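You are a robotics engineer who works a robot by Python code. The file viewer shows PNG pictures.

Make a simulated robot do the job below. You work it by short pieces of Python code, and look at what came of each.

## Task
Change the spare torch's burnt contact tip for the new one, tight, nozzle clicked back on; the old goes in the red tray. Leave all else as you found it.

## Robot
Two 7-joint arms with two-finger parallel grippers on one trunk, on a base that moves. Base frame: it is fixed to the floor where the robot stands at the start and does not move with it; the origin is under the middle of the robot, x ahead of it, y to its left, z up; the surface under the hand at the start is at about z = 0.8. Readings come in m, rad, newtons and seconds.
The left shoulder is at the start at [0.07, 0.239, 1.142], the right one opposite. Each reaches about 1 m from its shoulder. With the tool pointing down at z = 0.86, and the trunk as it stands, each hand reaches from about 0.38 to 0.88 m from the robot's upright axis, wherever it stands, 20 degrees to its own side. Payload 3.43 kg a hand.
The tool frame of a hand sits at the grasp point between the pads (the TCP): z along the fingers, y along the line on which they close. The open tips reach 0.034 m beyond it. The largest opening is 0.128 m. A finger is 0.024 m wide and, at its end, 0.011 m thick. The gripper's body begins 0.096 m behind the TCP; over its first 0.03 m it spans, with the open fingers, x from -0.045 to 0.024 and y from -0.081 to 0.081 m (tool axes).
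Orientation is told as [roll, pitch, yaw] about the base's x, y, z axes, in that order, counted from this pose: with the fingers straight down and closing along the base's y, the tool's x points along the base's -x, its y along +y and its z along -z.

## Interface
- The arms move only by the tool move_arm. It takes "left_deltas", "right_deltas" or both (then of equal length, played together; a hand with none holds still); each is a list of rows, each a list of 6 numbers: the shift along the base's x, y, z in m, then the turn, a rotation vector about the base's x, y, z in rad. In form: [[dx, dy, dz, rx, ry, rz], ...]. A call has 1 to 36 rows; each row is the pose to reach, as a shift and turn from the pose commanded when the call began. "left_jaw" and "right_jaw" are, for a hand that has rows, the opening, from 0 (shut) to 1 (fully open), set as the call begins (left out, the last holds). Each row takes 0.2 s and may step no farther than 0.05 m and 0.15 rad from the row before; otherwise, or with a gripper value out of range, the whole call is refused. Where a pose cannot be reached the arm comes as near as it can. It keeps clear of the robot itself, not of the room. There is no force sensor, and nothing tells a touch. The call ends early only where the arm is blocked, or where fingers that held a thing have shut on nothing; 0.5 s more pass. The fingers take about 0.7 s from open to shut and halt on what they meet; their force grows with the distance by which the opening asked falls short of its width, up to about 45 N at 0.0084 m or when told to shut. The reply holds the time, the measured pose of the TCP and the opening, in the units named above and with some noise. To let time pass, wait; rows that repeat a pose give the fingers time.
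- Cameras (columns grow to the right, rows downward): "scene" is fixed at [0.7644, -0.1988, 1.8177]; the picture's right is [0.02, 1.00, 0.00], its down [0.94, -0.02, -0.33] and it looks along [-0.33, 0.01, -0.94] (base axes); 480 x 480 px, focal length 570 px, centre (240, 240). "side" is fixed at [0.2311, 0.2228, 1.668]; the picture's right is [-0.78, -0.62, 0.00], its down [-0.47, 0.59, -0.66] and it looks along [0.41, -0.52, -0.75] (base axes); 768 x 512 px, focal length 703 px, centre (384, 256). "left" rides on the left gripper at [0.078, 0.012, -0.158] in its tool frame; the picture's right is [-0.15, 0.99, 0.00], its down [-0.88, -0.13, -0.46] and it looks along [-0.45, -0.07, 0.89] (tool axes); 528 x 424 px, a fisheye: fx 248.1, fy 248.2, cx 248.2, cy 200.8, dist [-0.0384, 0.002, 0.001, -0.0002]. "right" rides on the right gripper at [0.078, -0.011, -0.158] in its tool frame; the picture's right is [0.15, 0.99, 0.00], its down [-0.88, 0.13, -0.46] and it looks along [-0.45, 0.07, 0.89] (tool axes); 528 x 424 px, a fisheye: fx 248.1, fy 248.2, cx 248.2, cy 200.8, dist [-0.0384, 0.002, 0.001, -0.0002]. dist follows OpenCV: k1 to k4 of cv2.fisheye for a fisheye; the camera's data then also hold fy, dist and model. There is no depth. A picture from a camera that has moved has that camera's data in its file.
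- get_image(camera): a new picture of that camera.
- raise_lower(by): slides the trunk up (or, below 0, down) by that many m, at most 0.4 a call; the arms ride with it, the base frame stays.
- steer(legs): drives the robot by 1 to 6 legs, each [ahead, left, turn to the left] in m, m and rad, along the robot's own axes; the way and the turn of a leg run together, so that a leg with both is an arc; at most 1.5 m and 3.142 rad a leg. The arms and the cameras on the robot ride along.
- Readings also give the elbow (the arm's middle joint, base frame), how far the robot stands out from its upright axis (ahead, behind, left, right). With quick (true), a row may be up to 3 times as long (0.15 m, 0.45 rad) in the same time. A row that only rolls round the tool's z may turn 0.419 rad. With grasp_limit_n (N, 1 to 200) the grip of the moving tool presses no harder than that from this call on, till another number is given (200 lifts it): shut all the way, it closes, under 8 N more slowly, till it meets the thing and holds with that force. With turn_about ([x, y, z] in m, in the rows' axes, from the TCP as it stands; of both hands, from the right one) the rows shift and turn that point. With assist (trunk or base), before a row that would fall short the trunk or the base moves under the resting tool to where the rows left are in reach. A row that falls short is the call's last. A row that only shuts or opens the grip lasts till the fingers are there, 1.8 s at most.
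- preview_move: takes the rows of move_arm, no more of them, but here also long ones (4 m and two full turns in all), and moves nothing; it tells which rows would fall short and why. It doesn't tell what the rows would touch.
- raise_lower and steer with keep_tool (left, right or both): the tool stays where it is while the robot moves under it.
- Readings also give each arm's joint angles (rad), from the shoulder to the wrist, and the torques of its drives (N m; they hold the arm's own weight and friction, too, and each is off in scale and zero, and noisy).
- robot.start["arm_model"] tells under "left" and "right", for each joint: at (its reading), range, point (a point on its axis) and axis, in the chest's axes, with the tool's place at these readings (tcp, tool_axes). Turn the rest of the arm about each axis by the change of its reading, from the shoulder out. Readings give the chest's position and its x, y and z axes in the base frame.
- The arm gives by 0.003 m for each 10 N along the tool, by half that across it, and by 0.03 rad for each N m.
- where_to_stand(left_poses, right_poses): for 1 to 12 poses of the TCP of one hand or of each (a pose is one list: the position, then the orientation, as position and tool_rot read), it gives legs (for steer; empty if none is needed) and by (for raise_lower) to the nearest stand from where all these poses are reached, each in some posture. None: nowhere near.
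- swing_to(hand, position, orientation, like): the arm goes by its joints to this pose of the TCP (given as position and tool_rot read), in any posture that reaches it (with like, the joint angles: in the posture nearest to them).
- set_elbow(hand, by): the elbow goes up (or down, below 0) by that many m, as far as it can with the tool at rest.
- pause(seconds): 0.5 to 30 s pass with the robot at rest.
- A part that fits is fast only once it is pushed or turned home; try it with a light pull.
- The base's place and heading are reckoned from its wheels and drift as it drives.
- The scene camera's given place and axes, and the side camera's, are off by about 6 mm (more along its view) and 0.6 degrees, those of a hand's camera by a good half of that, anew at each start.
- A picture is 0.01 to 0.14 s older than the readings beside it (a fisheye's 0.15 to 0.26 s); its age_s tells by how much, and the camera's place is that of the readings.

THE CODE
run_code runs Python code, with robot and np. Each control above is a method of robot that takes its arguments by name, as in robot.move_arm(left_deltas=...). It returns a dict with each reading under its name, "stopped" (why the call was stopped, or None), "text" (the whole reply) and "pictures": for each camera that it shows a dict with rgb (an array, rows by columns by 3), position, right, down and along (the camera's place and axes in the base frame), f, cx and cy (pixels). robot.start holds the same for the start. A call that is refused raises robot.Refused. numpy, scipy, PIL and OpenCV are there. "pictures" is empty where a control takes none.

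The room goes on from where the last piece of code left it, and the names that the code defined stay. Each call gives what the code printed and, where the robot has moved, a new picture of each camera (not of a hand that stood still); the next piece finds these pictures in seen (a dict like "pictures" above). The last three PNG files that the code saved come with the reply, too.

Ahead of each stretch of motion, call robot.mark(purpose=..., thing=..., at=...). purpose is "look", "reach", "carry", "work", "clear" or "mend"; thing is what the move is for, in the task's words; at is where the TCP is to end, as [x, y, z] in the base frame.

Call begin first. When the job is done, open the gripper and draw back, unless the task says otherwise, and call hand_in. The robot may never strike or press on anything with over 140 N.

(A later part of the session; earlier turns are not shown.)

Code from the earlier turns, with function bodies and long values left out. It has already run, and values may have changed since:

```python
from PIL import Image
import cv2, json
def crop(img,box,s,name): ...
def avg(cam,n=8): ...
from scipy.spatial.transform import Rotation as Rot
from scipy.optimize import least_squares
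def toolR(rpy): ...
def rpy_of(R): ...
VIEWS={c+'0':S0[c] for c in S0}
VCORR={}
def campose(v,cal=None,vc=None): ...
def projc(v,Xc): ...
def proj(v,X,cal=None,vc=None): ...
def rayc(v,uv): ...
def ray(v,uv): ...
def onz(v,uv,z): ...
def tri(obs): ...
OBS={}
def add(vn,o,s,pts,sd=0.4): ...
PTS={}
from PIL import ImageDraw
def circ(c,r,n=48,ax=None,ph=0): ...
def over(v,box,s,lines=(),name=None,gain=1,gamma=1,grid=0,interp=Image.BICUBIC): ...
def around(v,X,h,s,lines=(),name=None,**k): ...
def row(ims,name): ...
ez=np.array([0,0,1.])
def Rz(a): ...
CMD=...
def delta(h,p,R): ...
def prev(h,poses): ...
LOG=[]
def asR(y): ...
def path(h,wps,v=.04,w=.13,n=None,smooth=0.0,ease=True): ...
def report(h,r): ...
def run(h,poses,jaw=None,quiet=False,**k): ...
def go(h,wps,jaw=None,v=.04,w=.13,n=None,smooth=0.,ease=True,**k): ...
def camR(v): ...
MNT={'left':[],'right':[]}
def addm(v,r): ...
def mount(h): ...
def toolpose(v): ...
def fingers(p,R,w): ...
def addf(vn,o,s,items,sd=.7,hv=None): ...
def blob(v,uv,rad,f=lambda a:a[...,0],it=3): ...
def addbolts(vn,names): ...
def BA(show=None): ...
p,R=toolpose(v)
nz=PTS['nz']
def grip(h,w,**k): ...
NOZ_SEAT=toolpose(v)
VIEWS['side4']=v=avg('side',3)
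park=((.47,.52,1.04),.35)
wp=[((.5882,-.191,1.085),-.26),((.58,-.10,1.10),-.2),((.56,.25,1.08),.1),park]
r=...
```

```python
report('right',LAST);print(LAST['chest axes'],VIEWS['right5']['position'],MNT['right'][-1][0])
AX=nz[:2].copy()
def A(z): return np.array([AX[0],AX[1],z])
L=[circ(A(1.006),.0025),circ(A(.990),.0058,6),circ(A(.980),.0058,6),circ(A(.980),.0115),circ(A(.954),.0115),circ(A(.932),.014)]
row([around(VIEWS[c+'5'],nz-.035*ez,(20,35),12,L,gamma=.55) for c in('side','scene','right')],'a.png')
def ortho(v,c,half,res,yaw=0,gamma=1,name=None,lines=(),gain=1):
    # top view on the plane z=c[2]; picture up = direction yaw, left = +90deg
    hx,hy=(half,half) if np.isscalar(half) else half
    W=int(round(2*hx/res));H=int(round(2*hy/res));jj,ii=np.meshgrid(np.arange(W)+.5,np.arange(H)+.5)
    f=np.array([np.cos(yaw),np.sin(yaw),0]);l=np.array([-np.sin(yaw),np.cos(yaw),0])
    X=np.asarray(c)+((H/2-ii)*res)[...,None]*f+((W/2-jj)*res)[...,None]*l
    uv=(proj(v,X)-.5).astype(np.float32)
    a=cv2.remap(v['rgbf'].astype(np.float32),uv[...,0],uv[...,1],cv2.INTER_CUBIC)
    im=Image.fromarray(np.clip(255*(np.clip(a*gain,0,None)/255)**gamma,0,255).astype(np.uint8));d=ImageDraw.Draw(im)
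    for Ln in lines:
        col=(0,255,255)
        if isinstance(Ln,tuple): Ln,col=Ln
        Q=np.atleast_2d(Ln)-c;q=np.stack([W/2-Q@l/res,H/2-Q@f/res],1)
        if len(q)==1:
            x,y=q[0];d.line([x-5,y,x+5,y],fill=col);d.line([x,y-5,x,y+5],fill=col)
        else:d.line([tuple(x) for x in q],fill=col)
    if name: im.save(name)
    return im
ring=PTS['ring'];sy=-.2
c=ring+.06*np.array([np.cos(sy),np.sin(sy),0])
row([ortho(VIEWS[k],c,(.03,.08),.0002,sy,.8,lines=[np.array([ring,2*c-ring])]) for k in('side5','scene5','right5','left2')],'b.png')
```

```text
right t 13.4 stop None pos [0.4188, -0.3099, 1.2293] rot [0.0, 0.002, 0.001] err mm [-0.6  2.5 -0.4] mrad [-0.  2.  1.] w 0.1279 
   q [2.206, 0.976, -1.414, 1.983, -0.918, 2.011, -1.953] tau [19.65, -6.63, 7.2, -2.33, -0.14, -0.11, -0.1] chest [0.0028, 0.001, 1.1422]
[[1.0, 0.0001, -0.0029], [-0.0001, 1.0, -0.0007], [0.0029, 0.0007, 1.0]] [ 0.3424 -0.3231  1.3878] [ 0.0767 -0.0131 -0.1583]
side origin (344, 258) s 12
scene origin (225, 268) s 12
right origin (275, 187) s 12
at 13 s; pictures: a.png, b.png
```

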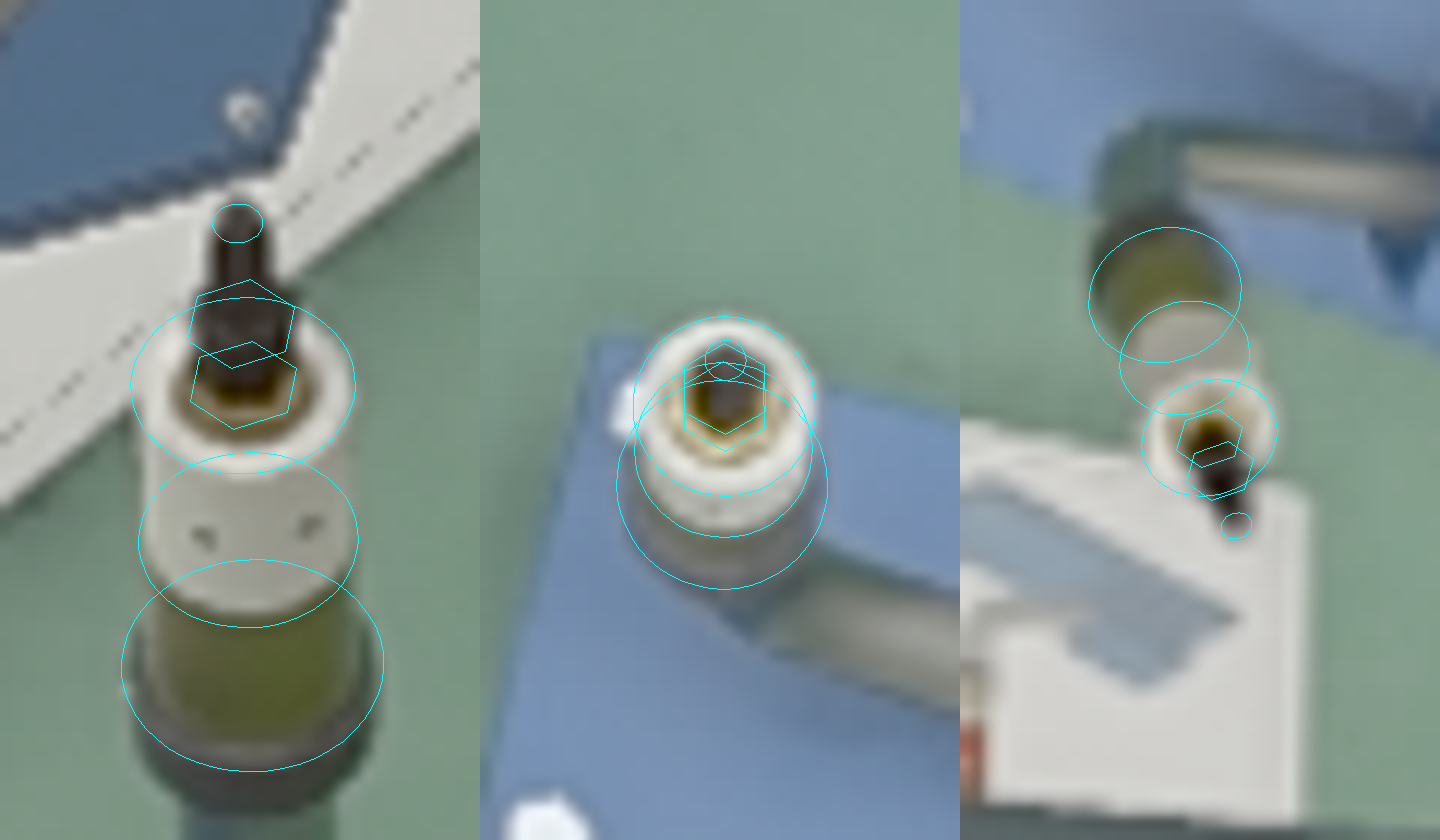

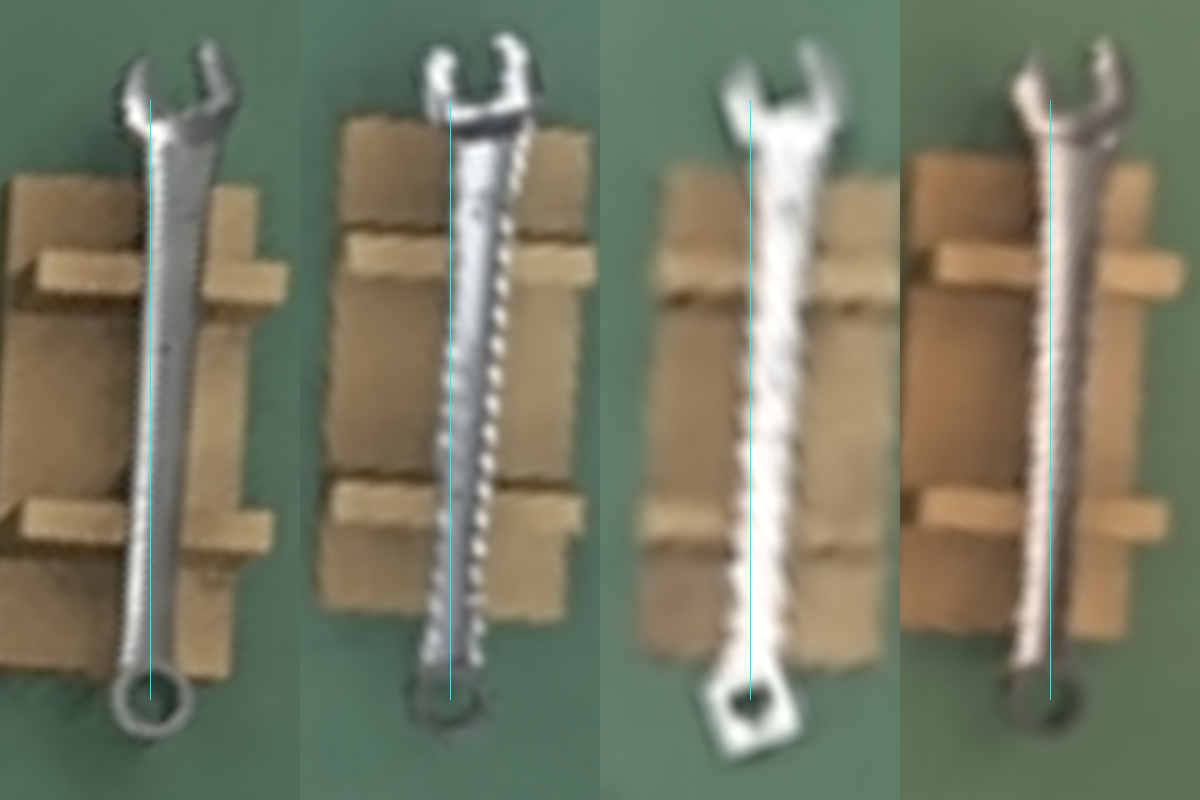

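```python
sy=-.2435;sdir=np.array([np.cos(sy),np.sin(sy),0]);G=ring+.065*sdir;print(G)
robot.mark(purpose='reach',thing='spanner',at=[float(G[0]),float(G[1]),.841])
r=go('right',[((G[0]-.01,G[1]+.003,1.0),sy),((G[0],G[1],.885),sy)],jaw=.036,smooth=1.)
def shot(name,h='right',n=8,r=None):
    r=r or LAST;v=avg(h,n);m=addm(v,r);v['tp']=np.array(r[h+'_position']);v['tR']=toolR(r[h+'_tool_rot']);v['r']=r;VIEWS[name]=v;print(name,'mount',m);return v
v=shot('right6')
over(v,(0,0,528,300),2.4,[PTS[k] for k in PTS],name='a.png')
c=ring+.062*sdir
ortho(v,c,(.04,.08),.00016,sy,.8,'b.png',lines=[np.array([ring,2*c-ring])])
```

```text
[ 0.5051 -0.3379  0.8178]
right t 16.8 stop None pos [0.5058, -0.337, 0.8859] rot [-0.002, 0.004, -0.241] err mm [0.7 0.9 0.9] mrad [-1.  4.  3.] w 0.0357 
   q [1.723, 1.079, -1.822, 2.103, -1.567, 1.435, -1.885] tau [22.51, -2.09, 9.56, 0.7, -0.16, 0.01, -0.02] chest [0.0027, 0.0011, 1.1417]
right6 mount (array([ 0.0787, -0.0097, -0.1588]), array([-0.3898, -0.3363,  1.3942]))
at 17 s; pictures: scene, right, side, a.png, b.png
```

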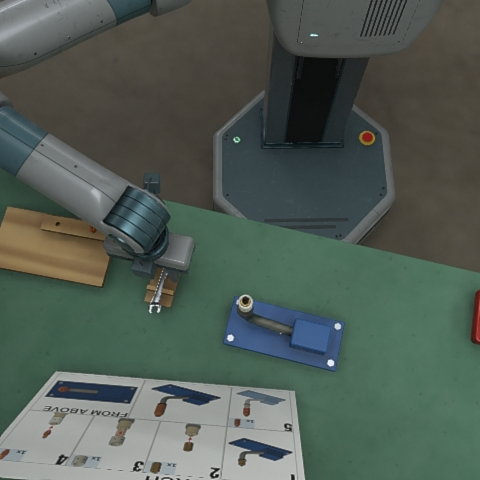

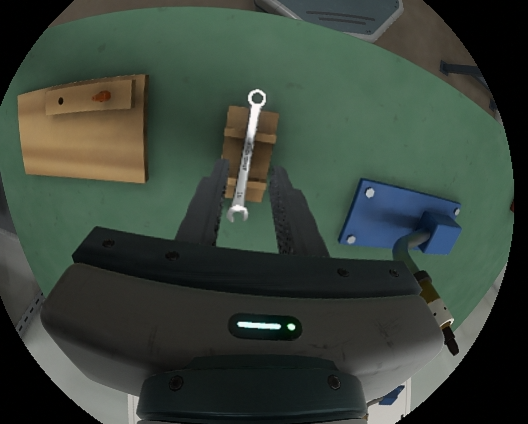

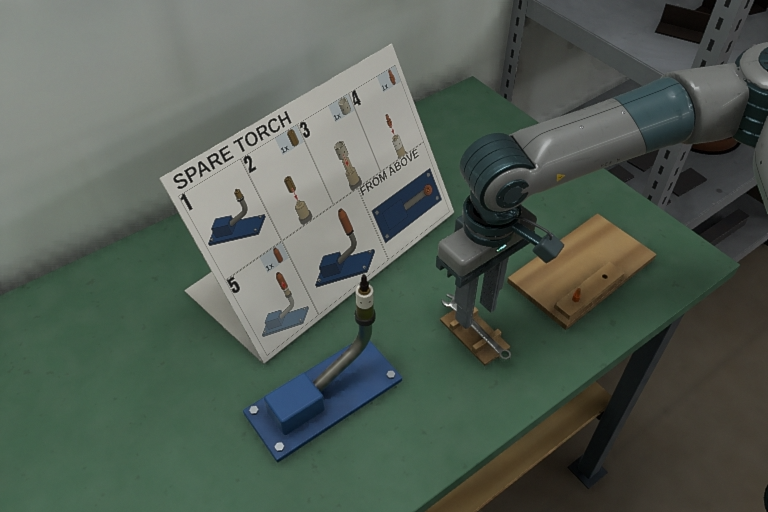

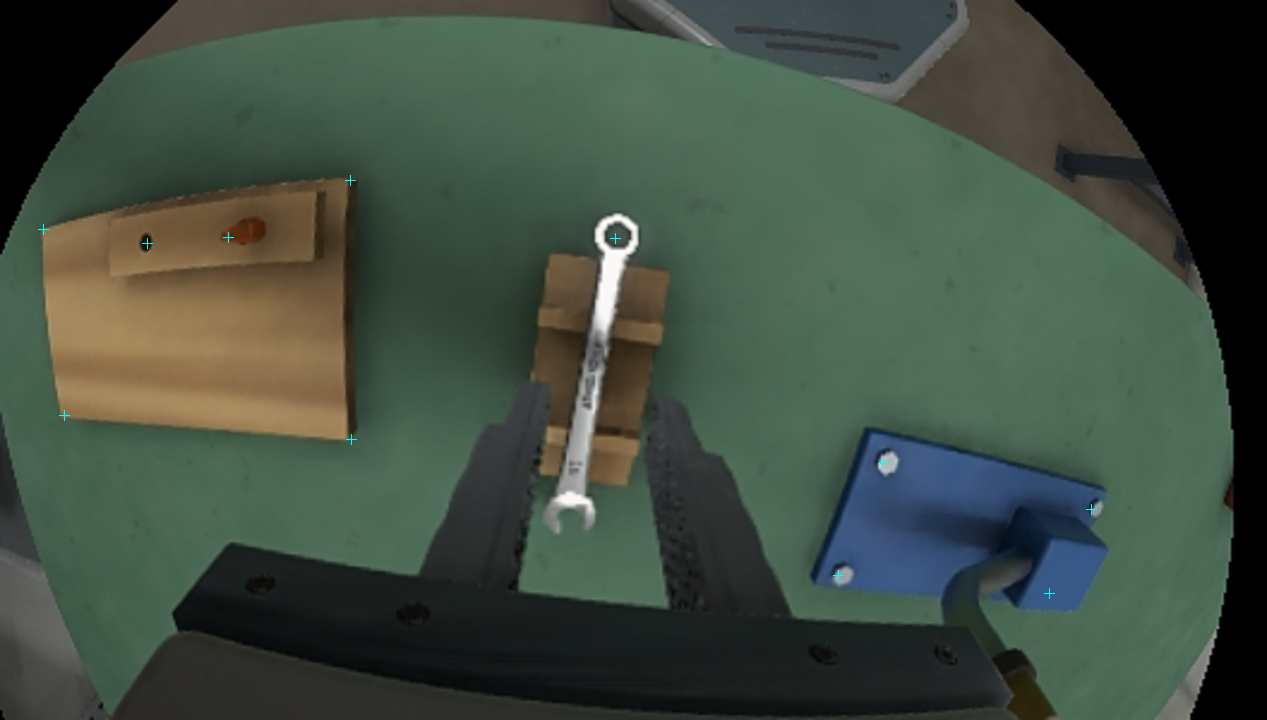

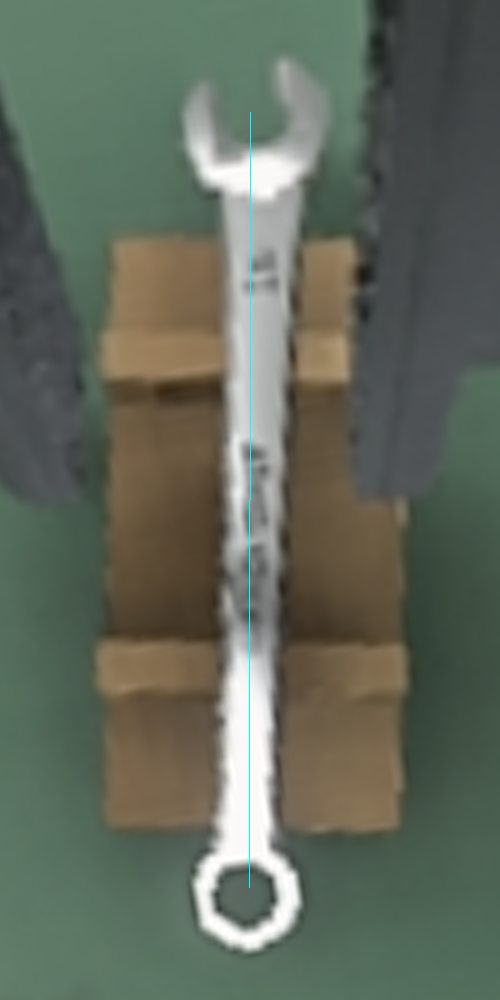

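```python
v=VIEWS['right6']
over(v,(205,80,305,230),8,name='a.png',gamma=.8)
over(v,(10,65,160,190),8,name='b.png',gamma=.8)
row([over(v,(400,260,470,365),10,gamma=.6),over(v,(85,82,121,112),20,gamma=.8)],'c.png')
```

```text
at 17 s; pictures: a.png, b.png, c.png
```

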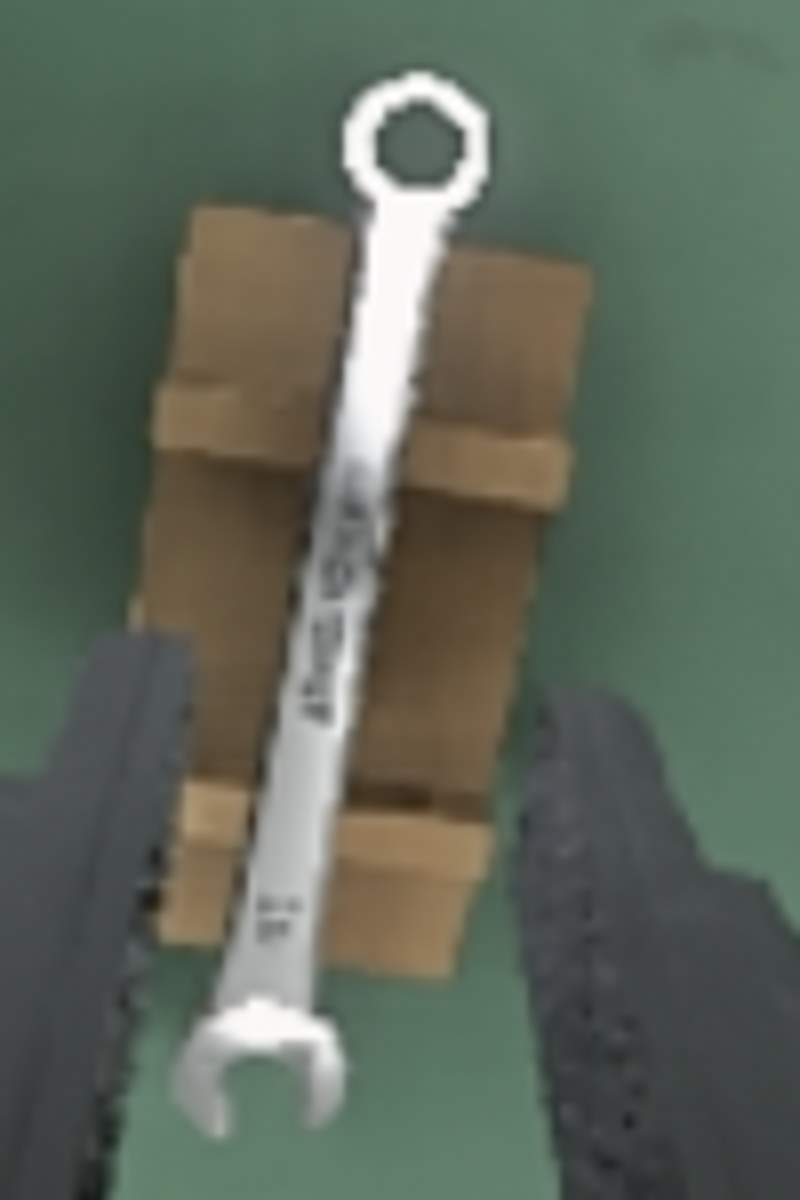

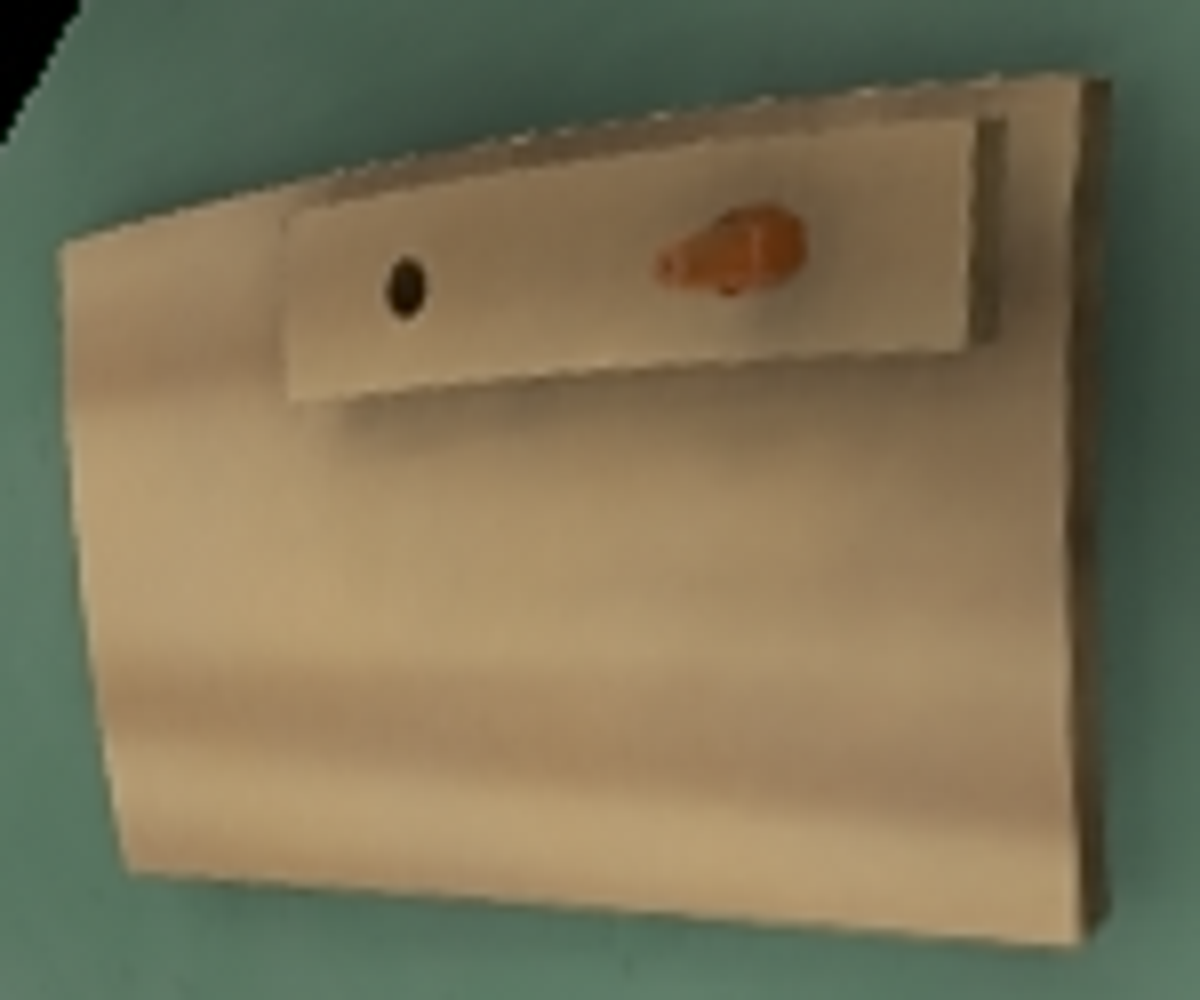

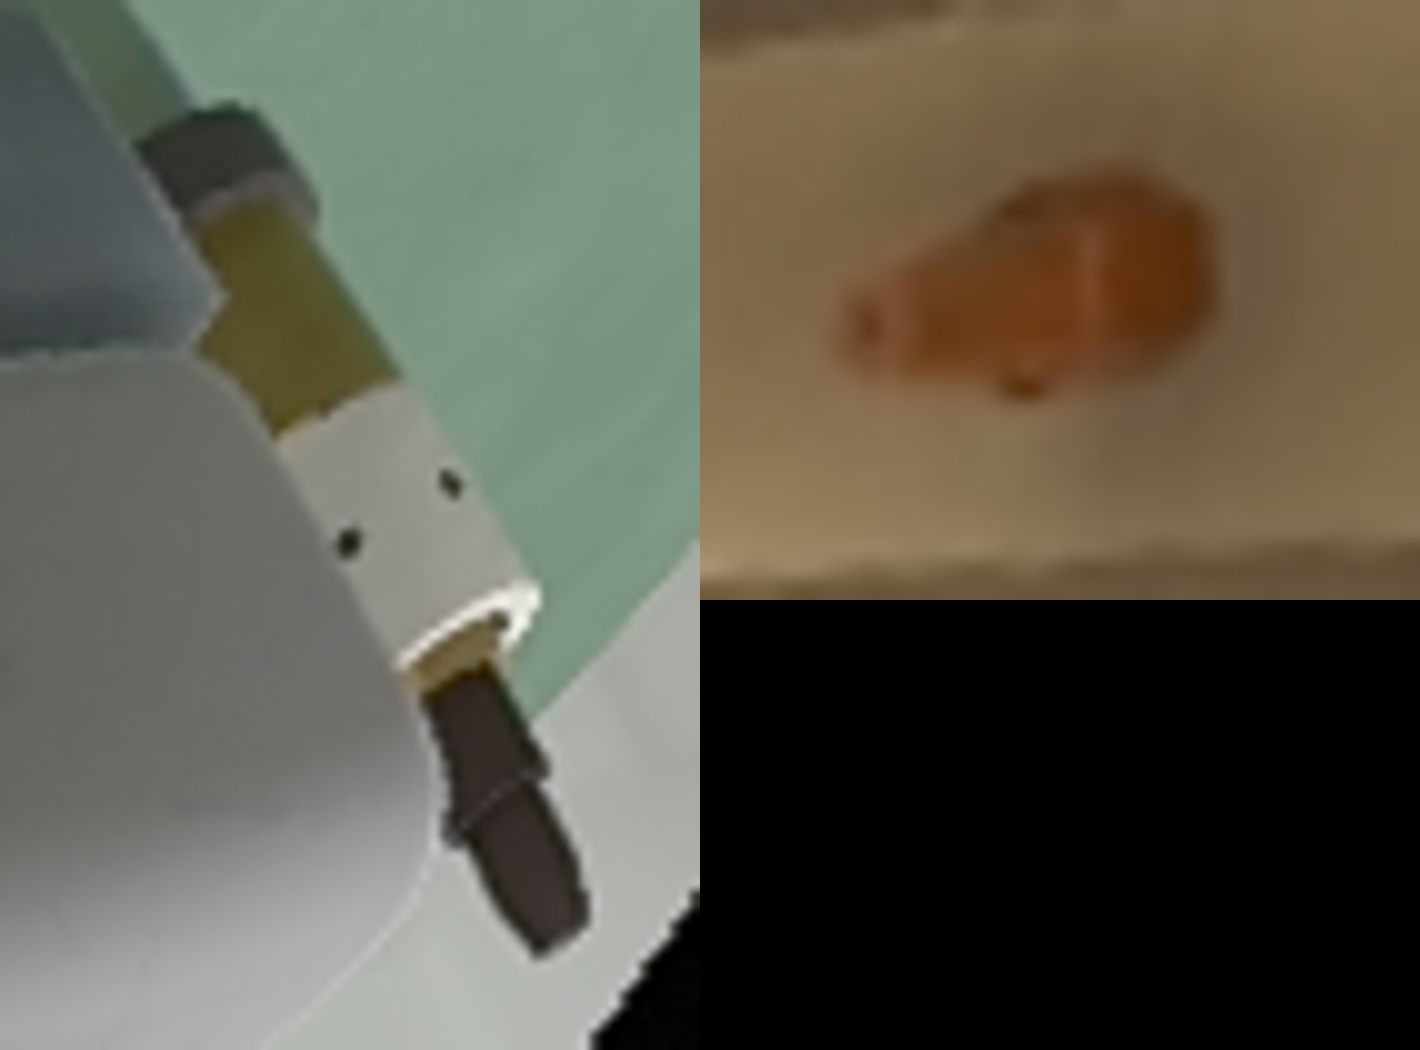

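```python
over(VIEWS['side5'],(432,286,520,372),12,name='a.png',gamma=.8)
over(VIEWS['side5'],(550,258,630,325),12,name='b.png',gamma=.8)
```

```text
at 17 s; pictures: a.png, b.png
```

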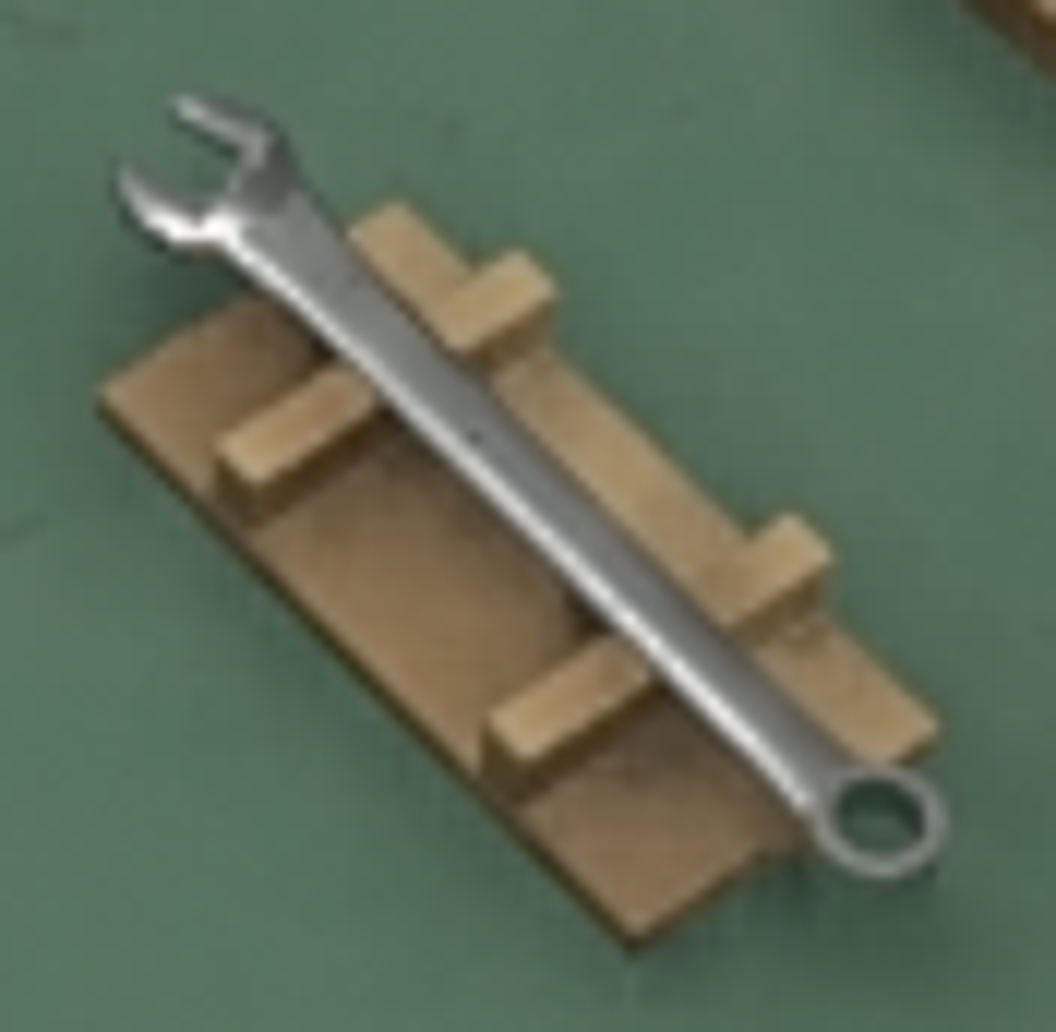

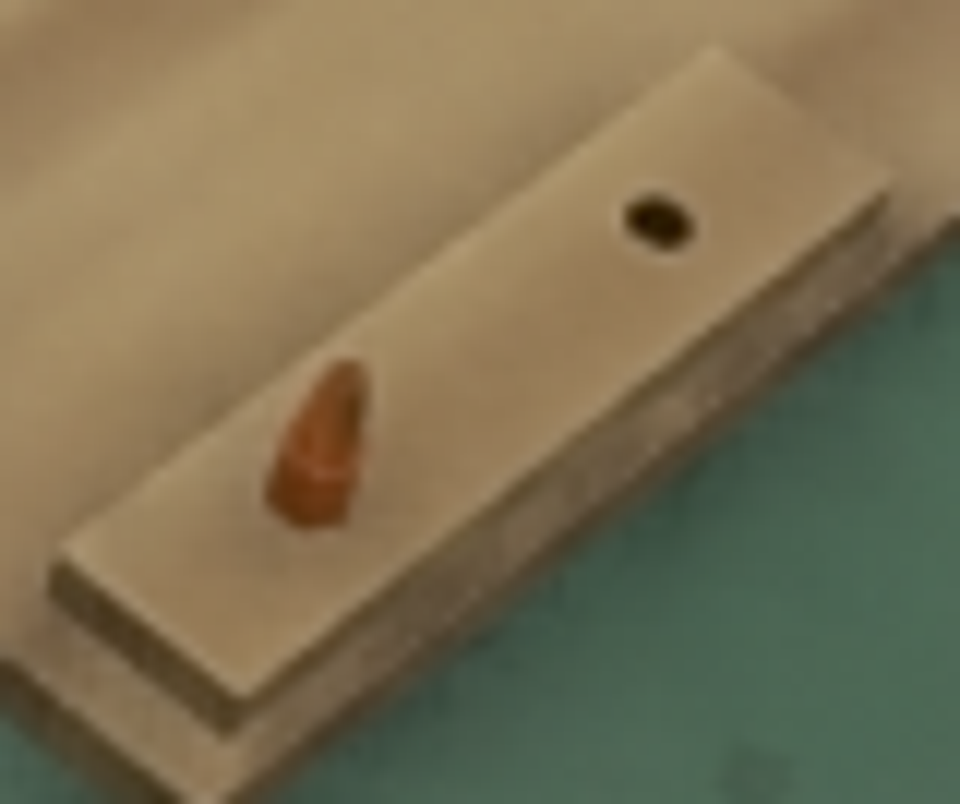

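```python
add('right6',(205,80),8,dict(ring=(418,146),R1=(194,203),R2=(594,266),R3=(452,978),R4=(157,942),T1=(573,441),T2=(566,511),T3=(160,380),T4=(151,446),T5=(495,826),T6=(487,878),J1=(220,1130),J2=(312,1122)))
add('side0',(432,286),12,dict(ring=(881,820),R1=(940,726),R2=(636,937),R3=(98,393),R4=(397,198),T1=(521,762),T2=(487,718),T3=(835,555),T4=(794,513),T5=(254,487),T6=(217,446),J1=(182,104),J2=(127,175)))
add('right6',(10,65),8,dict(K1=(60,245),K2=(1081,72),K3=(1083,946),K4=(127,868),hole=(406,288),tt=(668,266),B2=(976,118),B3=(969,350),B4=(291,402)))
add('side0',(550,258),12,dict(B2=(243,700),B3=(57,551),B4=(714,43),tt=(349,372)))
add('right6',(400,260),10,dict(ot=(565,938)));add('side0',(344,258),12,dict(ot=(238,220)));add('scene0',(225,268),12,dict(ot=(246,360)))
OBS.pop(('right0','tt'))
addbolts('right6',['bA','bB']);addbolts('right5',['bA','bB','hole']);addbolts('right1',['bA','bB','hole']);addbolts('left4',['bA','bC'])
addf('right6',(205,80),8,[((.0125,-.0179,.034),(193,638)),((.0125,.0179,.034),(540,688))])
for vn,r in dict(left0=robot.start,right0=robot.start,left1=LOG[0][3],right1=LOG[0][3],left2=LOG[1][3],left3=LOG[2][3],left4=LOG[3][3],right5=LOG[4][3]).items():
    v=VIEWS[vn];h=v['cam'];v['tp']=np.array(r[h+'_position']);v['tR']=toolR(r[h+'_tool_rot']);v['r']=r
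print('camera-data poses');BA([]);print(VCORR)
MF={h:mount(h) for h in MNT};print(MF)
def mount(h): return MF[h]
def usetcp(v):
    if 'raw' not in v: v['raw']={k:v[k] for k in('position','right','down','along')}
    t,Rm=MF[v['cam']];R=v['tR']@Rm;v['position']=v['tp']+v['tR']@t;v['right'],v['down'],v['along']=R.T
for v in VIEWS.values():
    if 'tp' in v: usetcp(v)
print('TCP poses');BA();print(VCORR)
```

```text
right6 bA [2.0631 0.0158]
right6 bB [1.9758 0.4243]
right5 bA [ 0.1424 -0.5242]
right5 bB [ 0.1265 -0.5665]
right5 hole [ 0.1197 -0.3694]
right1 bA [ 0.0348 -0.1034]
right1 bB [-0.0272  0.0363]
right1 hole [-0.1801  0.1165]
left4 bA [0.0839 0.494 ]
left4 bC [0.046  0.4208]
camera-data poses
scene [-0.001   0.0047 -0.0094 -0.0093 -0.0028 -0.003 ] [0.0021 0.0024 0.0017 0.0024 0.0022 0.002 ]
side [ 0.0038 -0.0034  0.0144 -0.0025 -0.0023 -0.0015] [0.002  0.002  0.0017 0.0021 0.0021 0.0019]
left [ 0.0031 -0.     -0.0011  0.0006  0.0007 -0.0009] [0.0005 0.0005 0.001  0.002  0.0016 0.0016]
right [-0.0008  0.0017 -0.002  -0.0033  0.0006  0.0028] [0.0004 0.0004 0.0008 0.0012 0.0013 0.0017]
rms 0.5494292861976765 []
{'left0': array([-0.0001, -0.0001,  0.0001, -0.0002,  0.0002, -0.0006]), 'left1': array([ 0.0002,  0.    , -0.0001, -0.0001, -0.0003,  0.0006]), 'right0': array([-0.0001,  0.0002,  0.0001,  0.0004,  0.0002,  0.    ]), 'left2': array([ 0.0001, -0.0002,  0.0001, -0.0002, -0.0003, -0.0001]), 'left4': array([-0.0003,  0.0001, -0.    ,  0.0003,  0.0005,  0.0001]), 'right1': array([-0.0001,  0.0001,  0.    ,  0.0004,  0.0003,  0.0001]), 'right5': array([ 0.0002,  0.    ,  0.0001,  0.0002, -0.0007,  0.0001]), 'right6': array([ 0.0002, -0.0001, -0.0002, -0.0005,  0.0001, -0.0002])}
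{'left': (array([ 0.0787,  0.0102, -0.1583]), array([[-0.1451, -0.8805, -0.4513],
       [ 0.9894, -0.1295, -0.0655],
       [-0.0008, -0.456 ,  0.89  ]])), 'right': (array([ 0.0773, -0.0113, -0.1583]), array([[ 0.1456, -0.8806, -0.4509],
       [ 0.9893,  0.1301,  0.0654],
       [ 0.0011, -0.4556,  0.8902]]))}
TCP poses
scene [ 0.0012  0.0043 -0.0105 -0.0106 -0.0062 -0.002 ] [0.0021 0.0024 0.0017 0.0024 0.0022 0.002 ]
side [ 0.003  -0.0005  0.0137  0.0011 -0.0015 -0.0032] [0.002  0.002  0.0017 0.0021 0.0021 0.0019]
left [ 0.0037 -0.0007 -0.0007 -0.0034 -0.0025 -0.003 ] [0.0005 0.0005 0.001  0.002  0.0016 0.0016]
right [ 0.0005  0.0013 -0.0022 -0.0047 -0.0046 -0.0003] [0.0004 0.0004 0.0008 0.0012 0.0013 0.0017]
B2 [ 0.4036 -0.4414  0.8172] [0.0006 0.0012 0.0022]
B3 [ 0.4329 -0.447   0.8177] [0.0006 0.0016 0.0027]
B4 [ 0.407  -0.5753  0.8167] [0.0007 0.0028 0.0029]
J1 [ 0.5687 -0.3608  0.818 ] [0.001  0.0007 0.0017]
J2 [ 0.5686 -0.3481  0.8174] [0.0009 0.0006 0.0016]
K1 [ 0.3572 -0.6454  0.8083] [0.0008 0.0013 0.0016]
K2 [ 0.4005 -0.4303  0.8072] [0.0006 0.0008 0.0015]
K3 [ 0.5174 -0.4532  0.8091] [0.0006 0.0008 0.0014]
K4 [ 0.4736 -0.668   0.8091] [0.0009 0.0021 0.0021]
R1 [ 0.448  -0.3506  0.8024] [0.0006 0.0006 0.0017]
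R2 [ 0.4604 -0.3026  0.8021] [0.0006 0.0005 0.0014]
R3 [ 0.5569 -0.3277  0.8019] [0.0008 0.0006 0.0016]
R4 [ 0.5393 -0.3652  0.8185] [0.0009 0.0007 0.0018]
T1 [ 0.4806 -0.3077  0.8134] [0.0006 0.0005 0.0014]
T2 [ 0.4882 -0.3094  0.8152] [0.0006 0.0005 0.0014]
T3 [ 0.468  -0.3559  0.8145] [0.0006 0.0006 0.0017]
T4 [ 0.4757 -0.358   0.8145] [0.0006 0.0006 0.0017]
T5 [ 0.5294 -0.3207  0.8137] [0.0007 0.0005 0.0015]
T6 [ 0.5361 -0.3222  0.8147] [0.0008 0.0005 0.0015]
bA [ 0.5516 -0.2014  0.8118] [0.0005 0.0004 0.001 ]
bB [ 0.6154 -0.2181  0.8121] [0.0006 0.0005 0.0011]
bC [ 0.5974 -0.0262  0.8115] [0.0007 0.0006 0.0012]
bD [ 0.6613 -0.0429  0.8121] [0.0008 0.0006 0.0014]
hole [ 0.3983 -0.5415  0.8191] [0.0006 0.0008 0.0012]
nz [ 0.5875 -0.1915  1.0102] [0.0005 0.0004 0.001 ]
ot [ 0.5874 -0.1915  1.0082] [0.0006 0.0005 0.0009]
ring [ 0.4425 -0.3232  0.819 ] [0.0005 0.0005 0.0012]
tt [ 0.4123 -0.4728  0.8441] [0.0006 0.001  0.0016]
rms 0.5084798371416562 []
{'left0': array([-0.0001, -0.0001,  0.0001, -0.0004,  0.0001, -0.0003]), 'left1': array([ 0.0002,  0.0001,  0.    ,  0.0002, -0.0004,  0.0003]), 'right0': array([ 0.    ,  0.    ,  0.0001, -0.    , -0.0002, -0.0002]), 'left2': array([-0.0002, -0.0003, -0.0001, -0.0004,  0.0002, -0.0001]), 'left4': array([ 0.    ,  0.0001,  0.    ,  0.0002, -0.0001, -0.    ]), 'right1': array([-0.0001,  0.0001, -0.    ,  0.0002,  0.0003, -0.0001]), 'right5': array([ 0.0001, -0.    ,  0.0001, -0.0001, -0.0006, -0.    ]), 'right6': array([-0.    ,  0.0002, -0.0003,  0.0002,  0.0003,  0.0004])}
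at 17 s; pictures: none, as the robot has not moved
```

```python
OBS.pop(('right6','R4'));PTS.pop('R4')
for k in VCORR: VIEWS[k]['vc']=VCORR[k]
v=VIEWS['right6'];ring=PTS['ring'].copy();sy=-.256;sdir=np.array([np.cos(sy),np.sin(sy),0]);sl_=np.cross(ez,sdir)
c=ring+.062*sdir;c[2]=.817
L=[np.array([ring+s*.005*sl_,ring+s*.005*sl_+.125*sdir]) for s in(-1,1)]+[np.array([ring+d*sdir-.02*sl_,ring+d*sdir+.02*sl_]) for d in(.053,.077)]
row([ortho(VIEWS[k],c,(.03,.08),.00016,sy,.8,lines=L) for k in('right6','side5')],'a.png')
print([(k,float((PTS[k]-ring)@sdir)) for k in('T1','T2','T3','T4','T5','T6')])
AX=PTS['ot'][:2].copy()
L=[circ(A(1.0082),.0025),circ(A(.9932),.0058,6),circ(A(.9832),.0058,6),circ(A(.980),.011),circ(A(.957),.011),circ(A(.932),.0135)]
over(v,(400,260,470,365),10,L,gamma=.6,name='b.png')
```

```text
[('T1', 0.03298717275112108), ('T2', 0.04068937642617111), ('T3', 0.03296017340523808), ('T4', 0.040937374415682015), ('T5', 0.08344109571646018), ('T6', 0.09030618235325164)]
at 17 s; pictures: a.png, b.png
```

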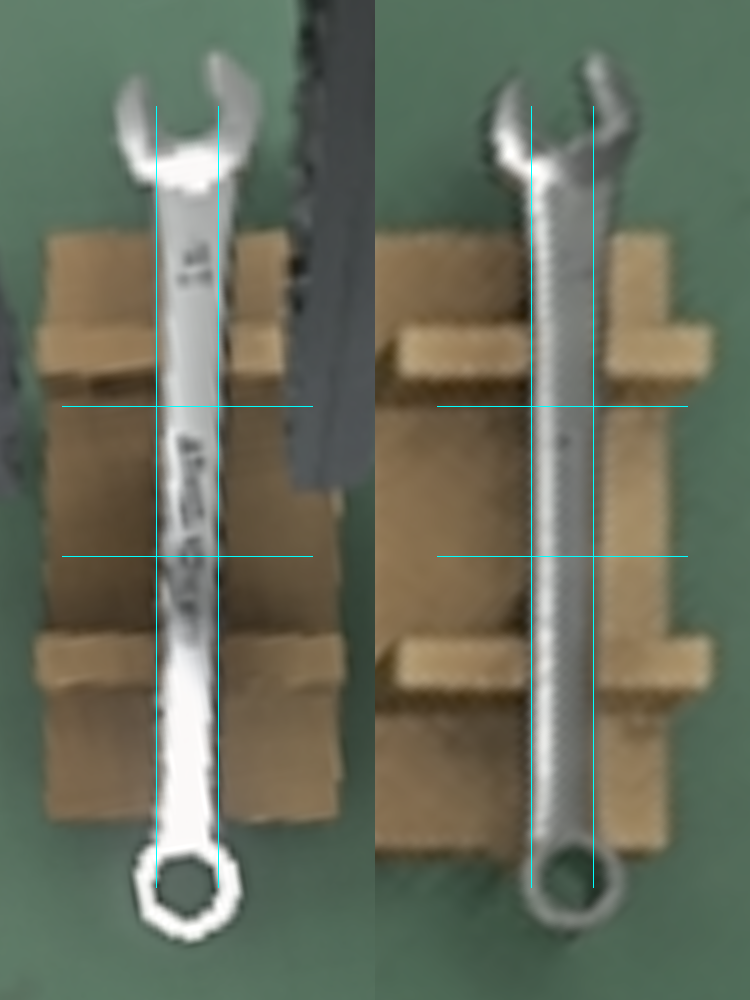

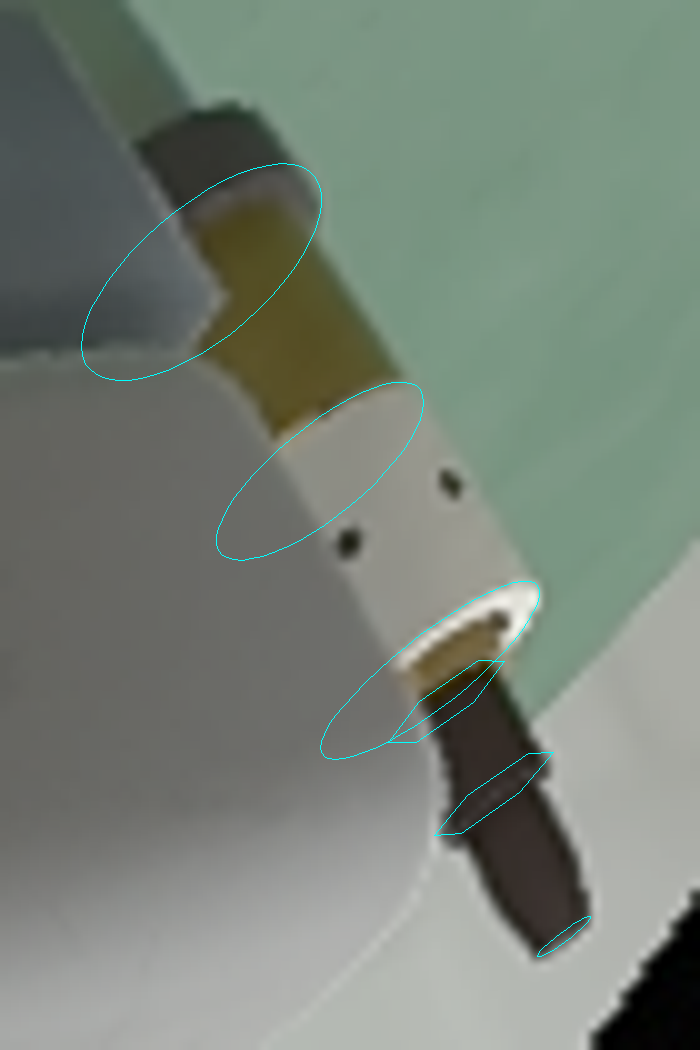

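```python
def shot(name,h='right',n=8,r=None):
    r=r or LAST;v=avg(h,n);v['tp']=np.array(r[h+'_position']);v['tR']=toolR(r[h+'_tool_rot']);v['r']=r;v['rawtool']=toolpose(v);usetcp(v);VIEWS[name]=v;return v
sy=-.264;sdir=np.array([np.cos(sy),np.sin(sy),0]);G=ring+.064*sdir;G[2]=.8405;print(G)
robot.mark(purpose='reach',thing='spanner',at=G.tolist())
r=go('right',[(G-[.0005,.0007,0],sy-.002)],v=.02)
v=shot('right7');p,R=toolpose(v)
over(v,(200,70,310,260),6,fingers(p,R,.036)+[PTS[k] for k in PTS]+[(p+np.array([[.064,0,p[2]-.818],[-.06,0,p[2]-.818]])@R.T,(255,0,0))],name='a.png',gamma=.8)
v=avg('side',3);over(v,(432,286,520,372),10,name='b.png',gamma=.8)
```

```text
[ 0.5043 -0.3399  0.8405]
right t 18.0 stop None pos [0.5037, -0.3384, 0.8407] rot [-0.005, 0.002, -0.264] err mm [-0.1  2.2  0.2] mrad [-4.  3.  2.] w 0.0357 
   q [1.644, 1.075, -1.864, 2.093, -1.658, 1.358, -1.855] tau [21.96, -1.53, 8.87, 0.85, -0.18, -0.25, -0.05] chest [0.0039, 0.0002, 1.1459]
at 18 s; pictures: scene, right, side, a.png, b.png
```

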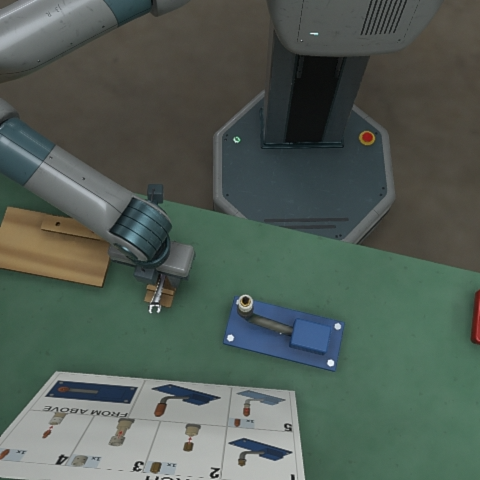

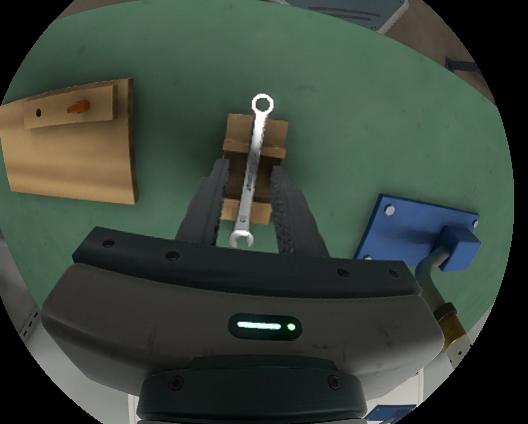

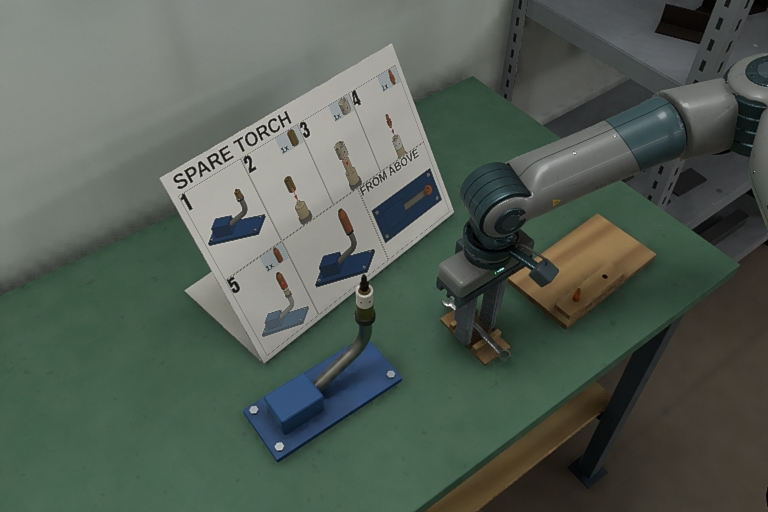

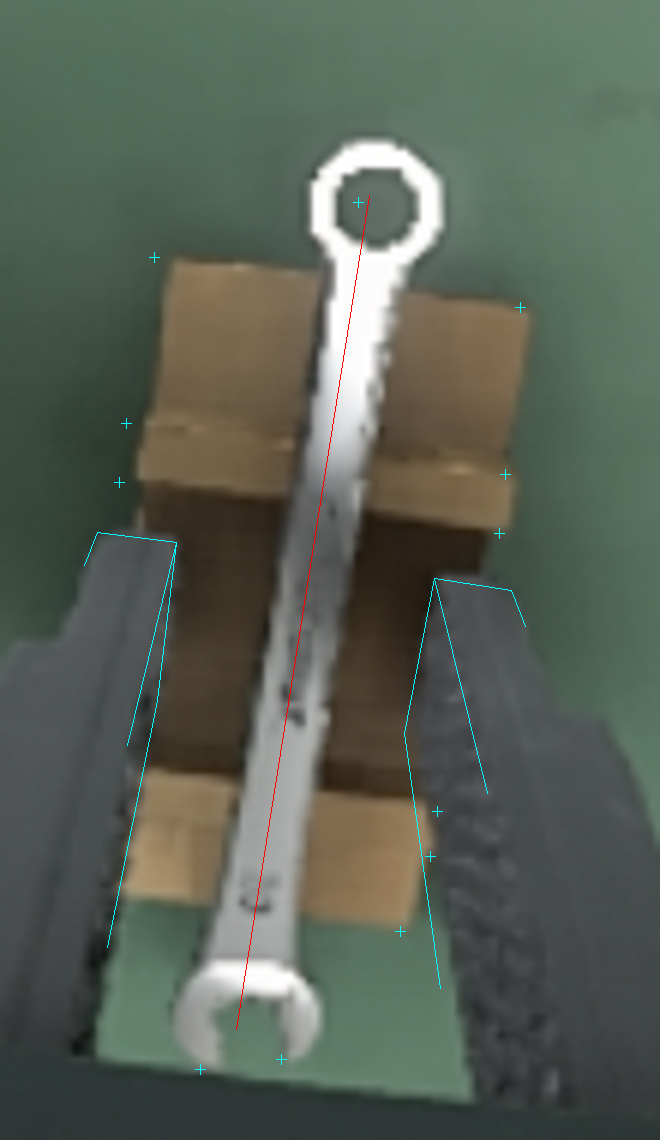

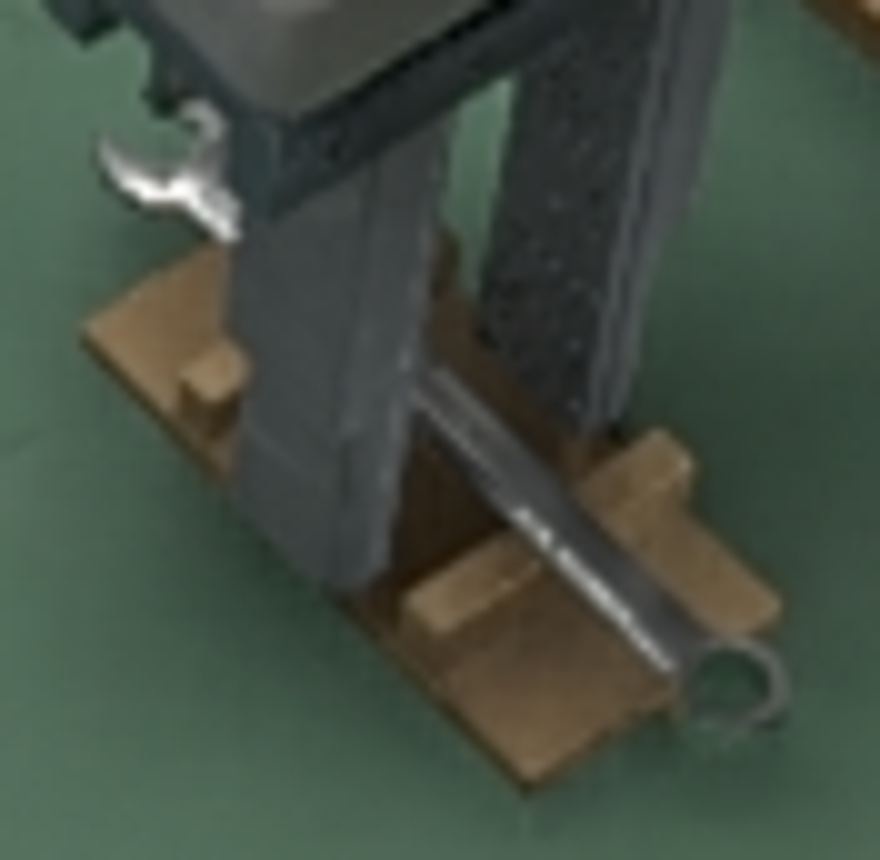

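```python
v=VIEWS['right7'];print(v['rawtool'][0],rpy_of(v['rawtool'][1]),v['tp'])
s=dict(seen['right']);s['cam']='right';print(toolpose(s)[0],rpy_of(toolpose(s)[1]))
v2=avg('right');print(toolpose(v2)[0],rpy_of(toolpose(v2)[1]),v['psd'],v2['psd'])
print(blob(v,(262.8,104.5),5,lambda a:-a[...,0]),blob(v2,(262.8,104.5),5,lambda a:-a[...,0]))
for n in('bA','hole'):
    for vv in(v,v2):
        u=proj(vv,PTS[n]);print(n,u,blob(vv,u,8,(lambda a:a[...,0]) if n=='bA' else (lambda a:-a[...,0])))
print(LAST['text'])
```

```text
[ 0.5018 -0.339   0.8405] [-0.0043  0.0041 -0.265 ] [ 0.5037 -0.3384  0.8407]
[ 0.5018 -0.339   0.8405] [-0.0043  0.0041 -0.265 ]
[ 0.5018 -0.339   0.8405] [-0.0043  0.0041 -0.265 ] [0. 0. 0.] [0. 0. 0.]
[257.8471 106.3018] [257.8122 106.3117]
bA [390.2091 211.1696] [390.2711 210.7443]
bA [390.5222 212.6893] [390.2701 210.7418]
hole [ 35.8175 114.1555] [ 38.6574 112.9837]
hole [ 36.2684 115.9502] [ 38.6566 112.9854]
time_s: 18.0
left_position: [0.4686, 0.5197, 1.0398]
left_tool_rot: [0.002, -0.003, 0.349]
left_gripper_width: 0.0278
left_joint angles: [1.859, 1.396, -1.529, 1.909, -1.415, 1.859, -2.257]
left_joint torques: [19.2, -10.71, 10.12, -1.37, 0.09, 0.39, 0.22]
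left_elbow: [0.1719, 0.6555, 1.1772]
right_position: [0.5037, -0.3384, 0.8407]
right_tool_rot: [-0.005, 0.002, -0.264]
right_gripper_width: 0.0357
right_joint angles: [1.644, 1.075, -1.864, 2.093, -1.658, 1.358, -1.855]
right_joint torques: [21.96, -1.53, 8.87, 0.85, -0.18, -0.25, -0.05]
right_elbow: [0.3026, -0.6055, 1.1537]
right joints allow a turn about the tool's z of: [4.887, -1.047]
trunk travel left (down, up): [-0.623, 0.317]
robot x, y, heading: [0.0009, 0.0014, 0.001]
stands out: [0.557, 0.299, 0.728, 0.679]
chest position: [0.0039, 0.0002, 1.1459]
chest axes: [[1.0, 0.0, -0.0031], [0.0, 1.0, -0.0006], [0.0031, 0.0006, 1.0]]
at 18 s; pictures: none, as the robot has not moved
```

```python
add('right7',(200,70),6,dict(ring=(377,208),R1=(173,259),R2=(536,312),R3=(411,931),T1=(519,475),T2=(513,532),T3=(146,423),T4=(135,480)))
OBS[('right7','bA')]=(np.array([390.27,210.74]),.25);OBS[('right7','hole')]=(np.array([38.66,112.98]),.25)
def pnp(vn,sp=.0015,sr=.003,pr=True):
    v=VIEWS[vn];ks=[k for n,k in OBS if n==vn and k in PTS];X=np.array([PTS[k] for k in ks]);U=np.array([OBS[(vn,k)][0] for k in ks]);S=np.array([OBS[(vn,k)][1] for k in ks])[:,None]
    s=least_squares(lambda x:np.concatenate([((proj(v,X,None,x)-U)/S).ravel(),x/np.array([sp]*3+[sr]*3)]),np.zeros(6),x_scale=1e-3)
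    v['vc']=s.x;p,R=truetool(v)
    if pr: print(vn,'vc',s.x,'tcp',p,'d',np.round((p-v['tp'])*1e3,1),'rpy',rpy_of(R),'rms',np.sqrt((s.fun[:-6]**2).mean()).round(2))
    return p,R
def truetool(v):
    p,R=toolpose(v);vc=v.get('vc',np.zeros(6));Q=Rot.from_rotvec(vc[3:]).as_matrix();c=v['position']
    return c+vc[:3]+Q@(p-c),Q@R
pnp('right7')
over(VIEWS['right7'],(0,65,150,215),7,[PTS[k] for k in PTS],name='a.png',gamma=.8)
over(VIEWS['right7'],(340,180,500,380),6,[PTS[k] for k in PTS]+[circ(A(.980),.0105),circ(A(.957),.0105),circ(A(.932),.0135)],name='b.png',gamma=.8)
```

```text
right7 vc [-0.0007 -0.0022  0.0024 -0.0003  0.0007  0.0034] tcp [ 0.5029 -0.3404  0.8431] d [-0.8 -2.   2.4] rpy [-0.0055  0.0026 -0.2606] rms 0.68
at 18 s; pictures: a.png, b.png
```

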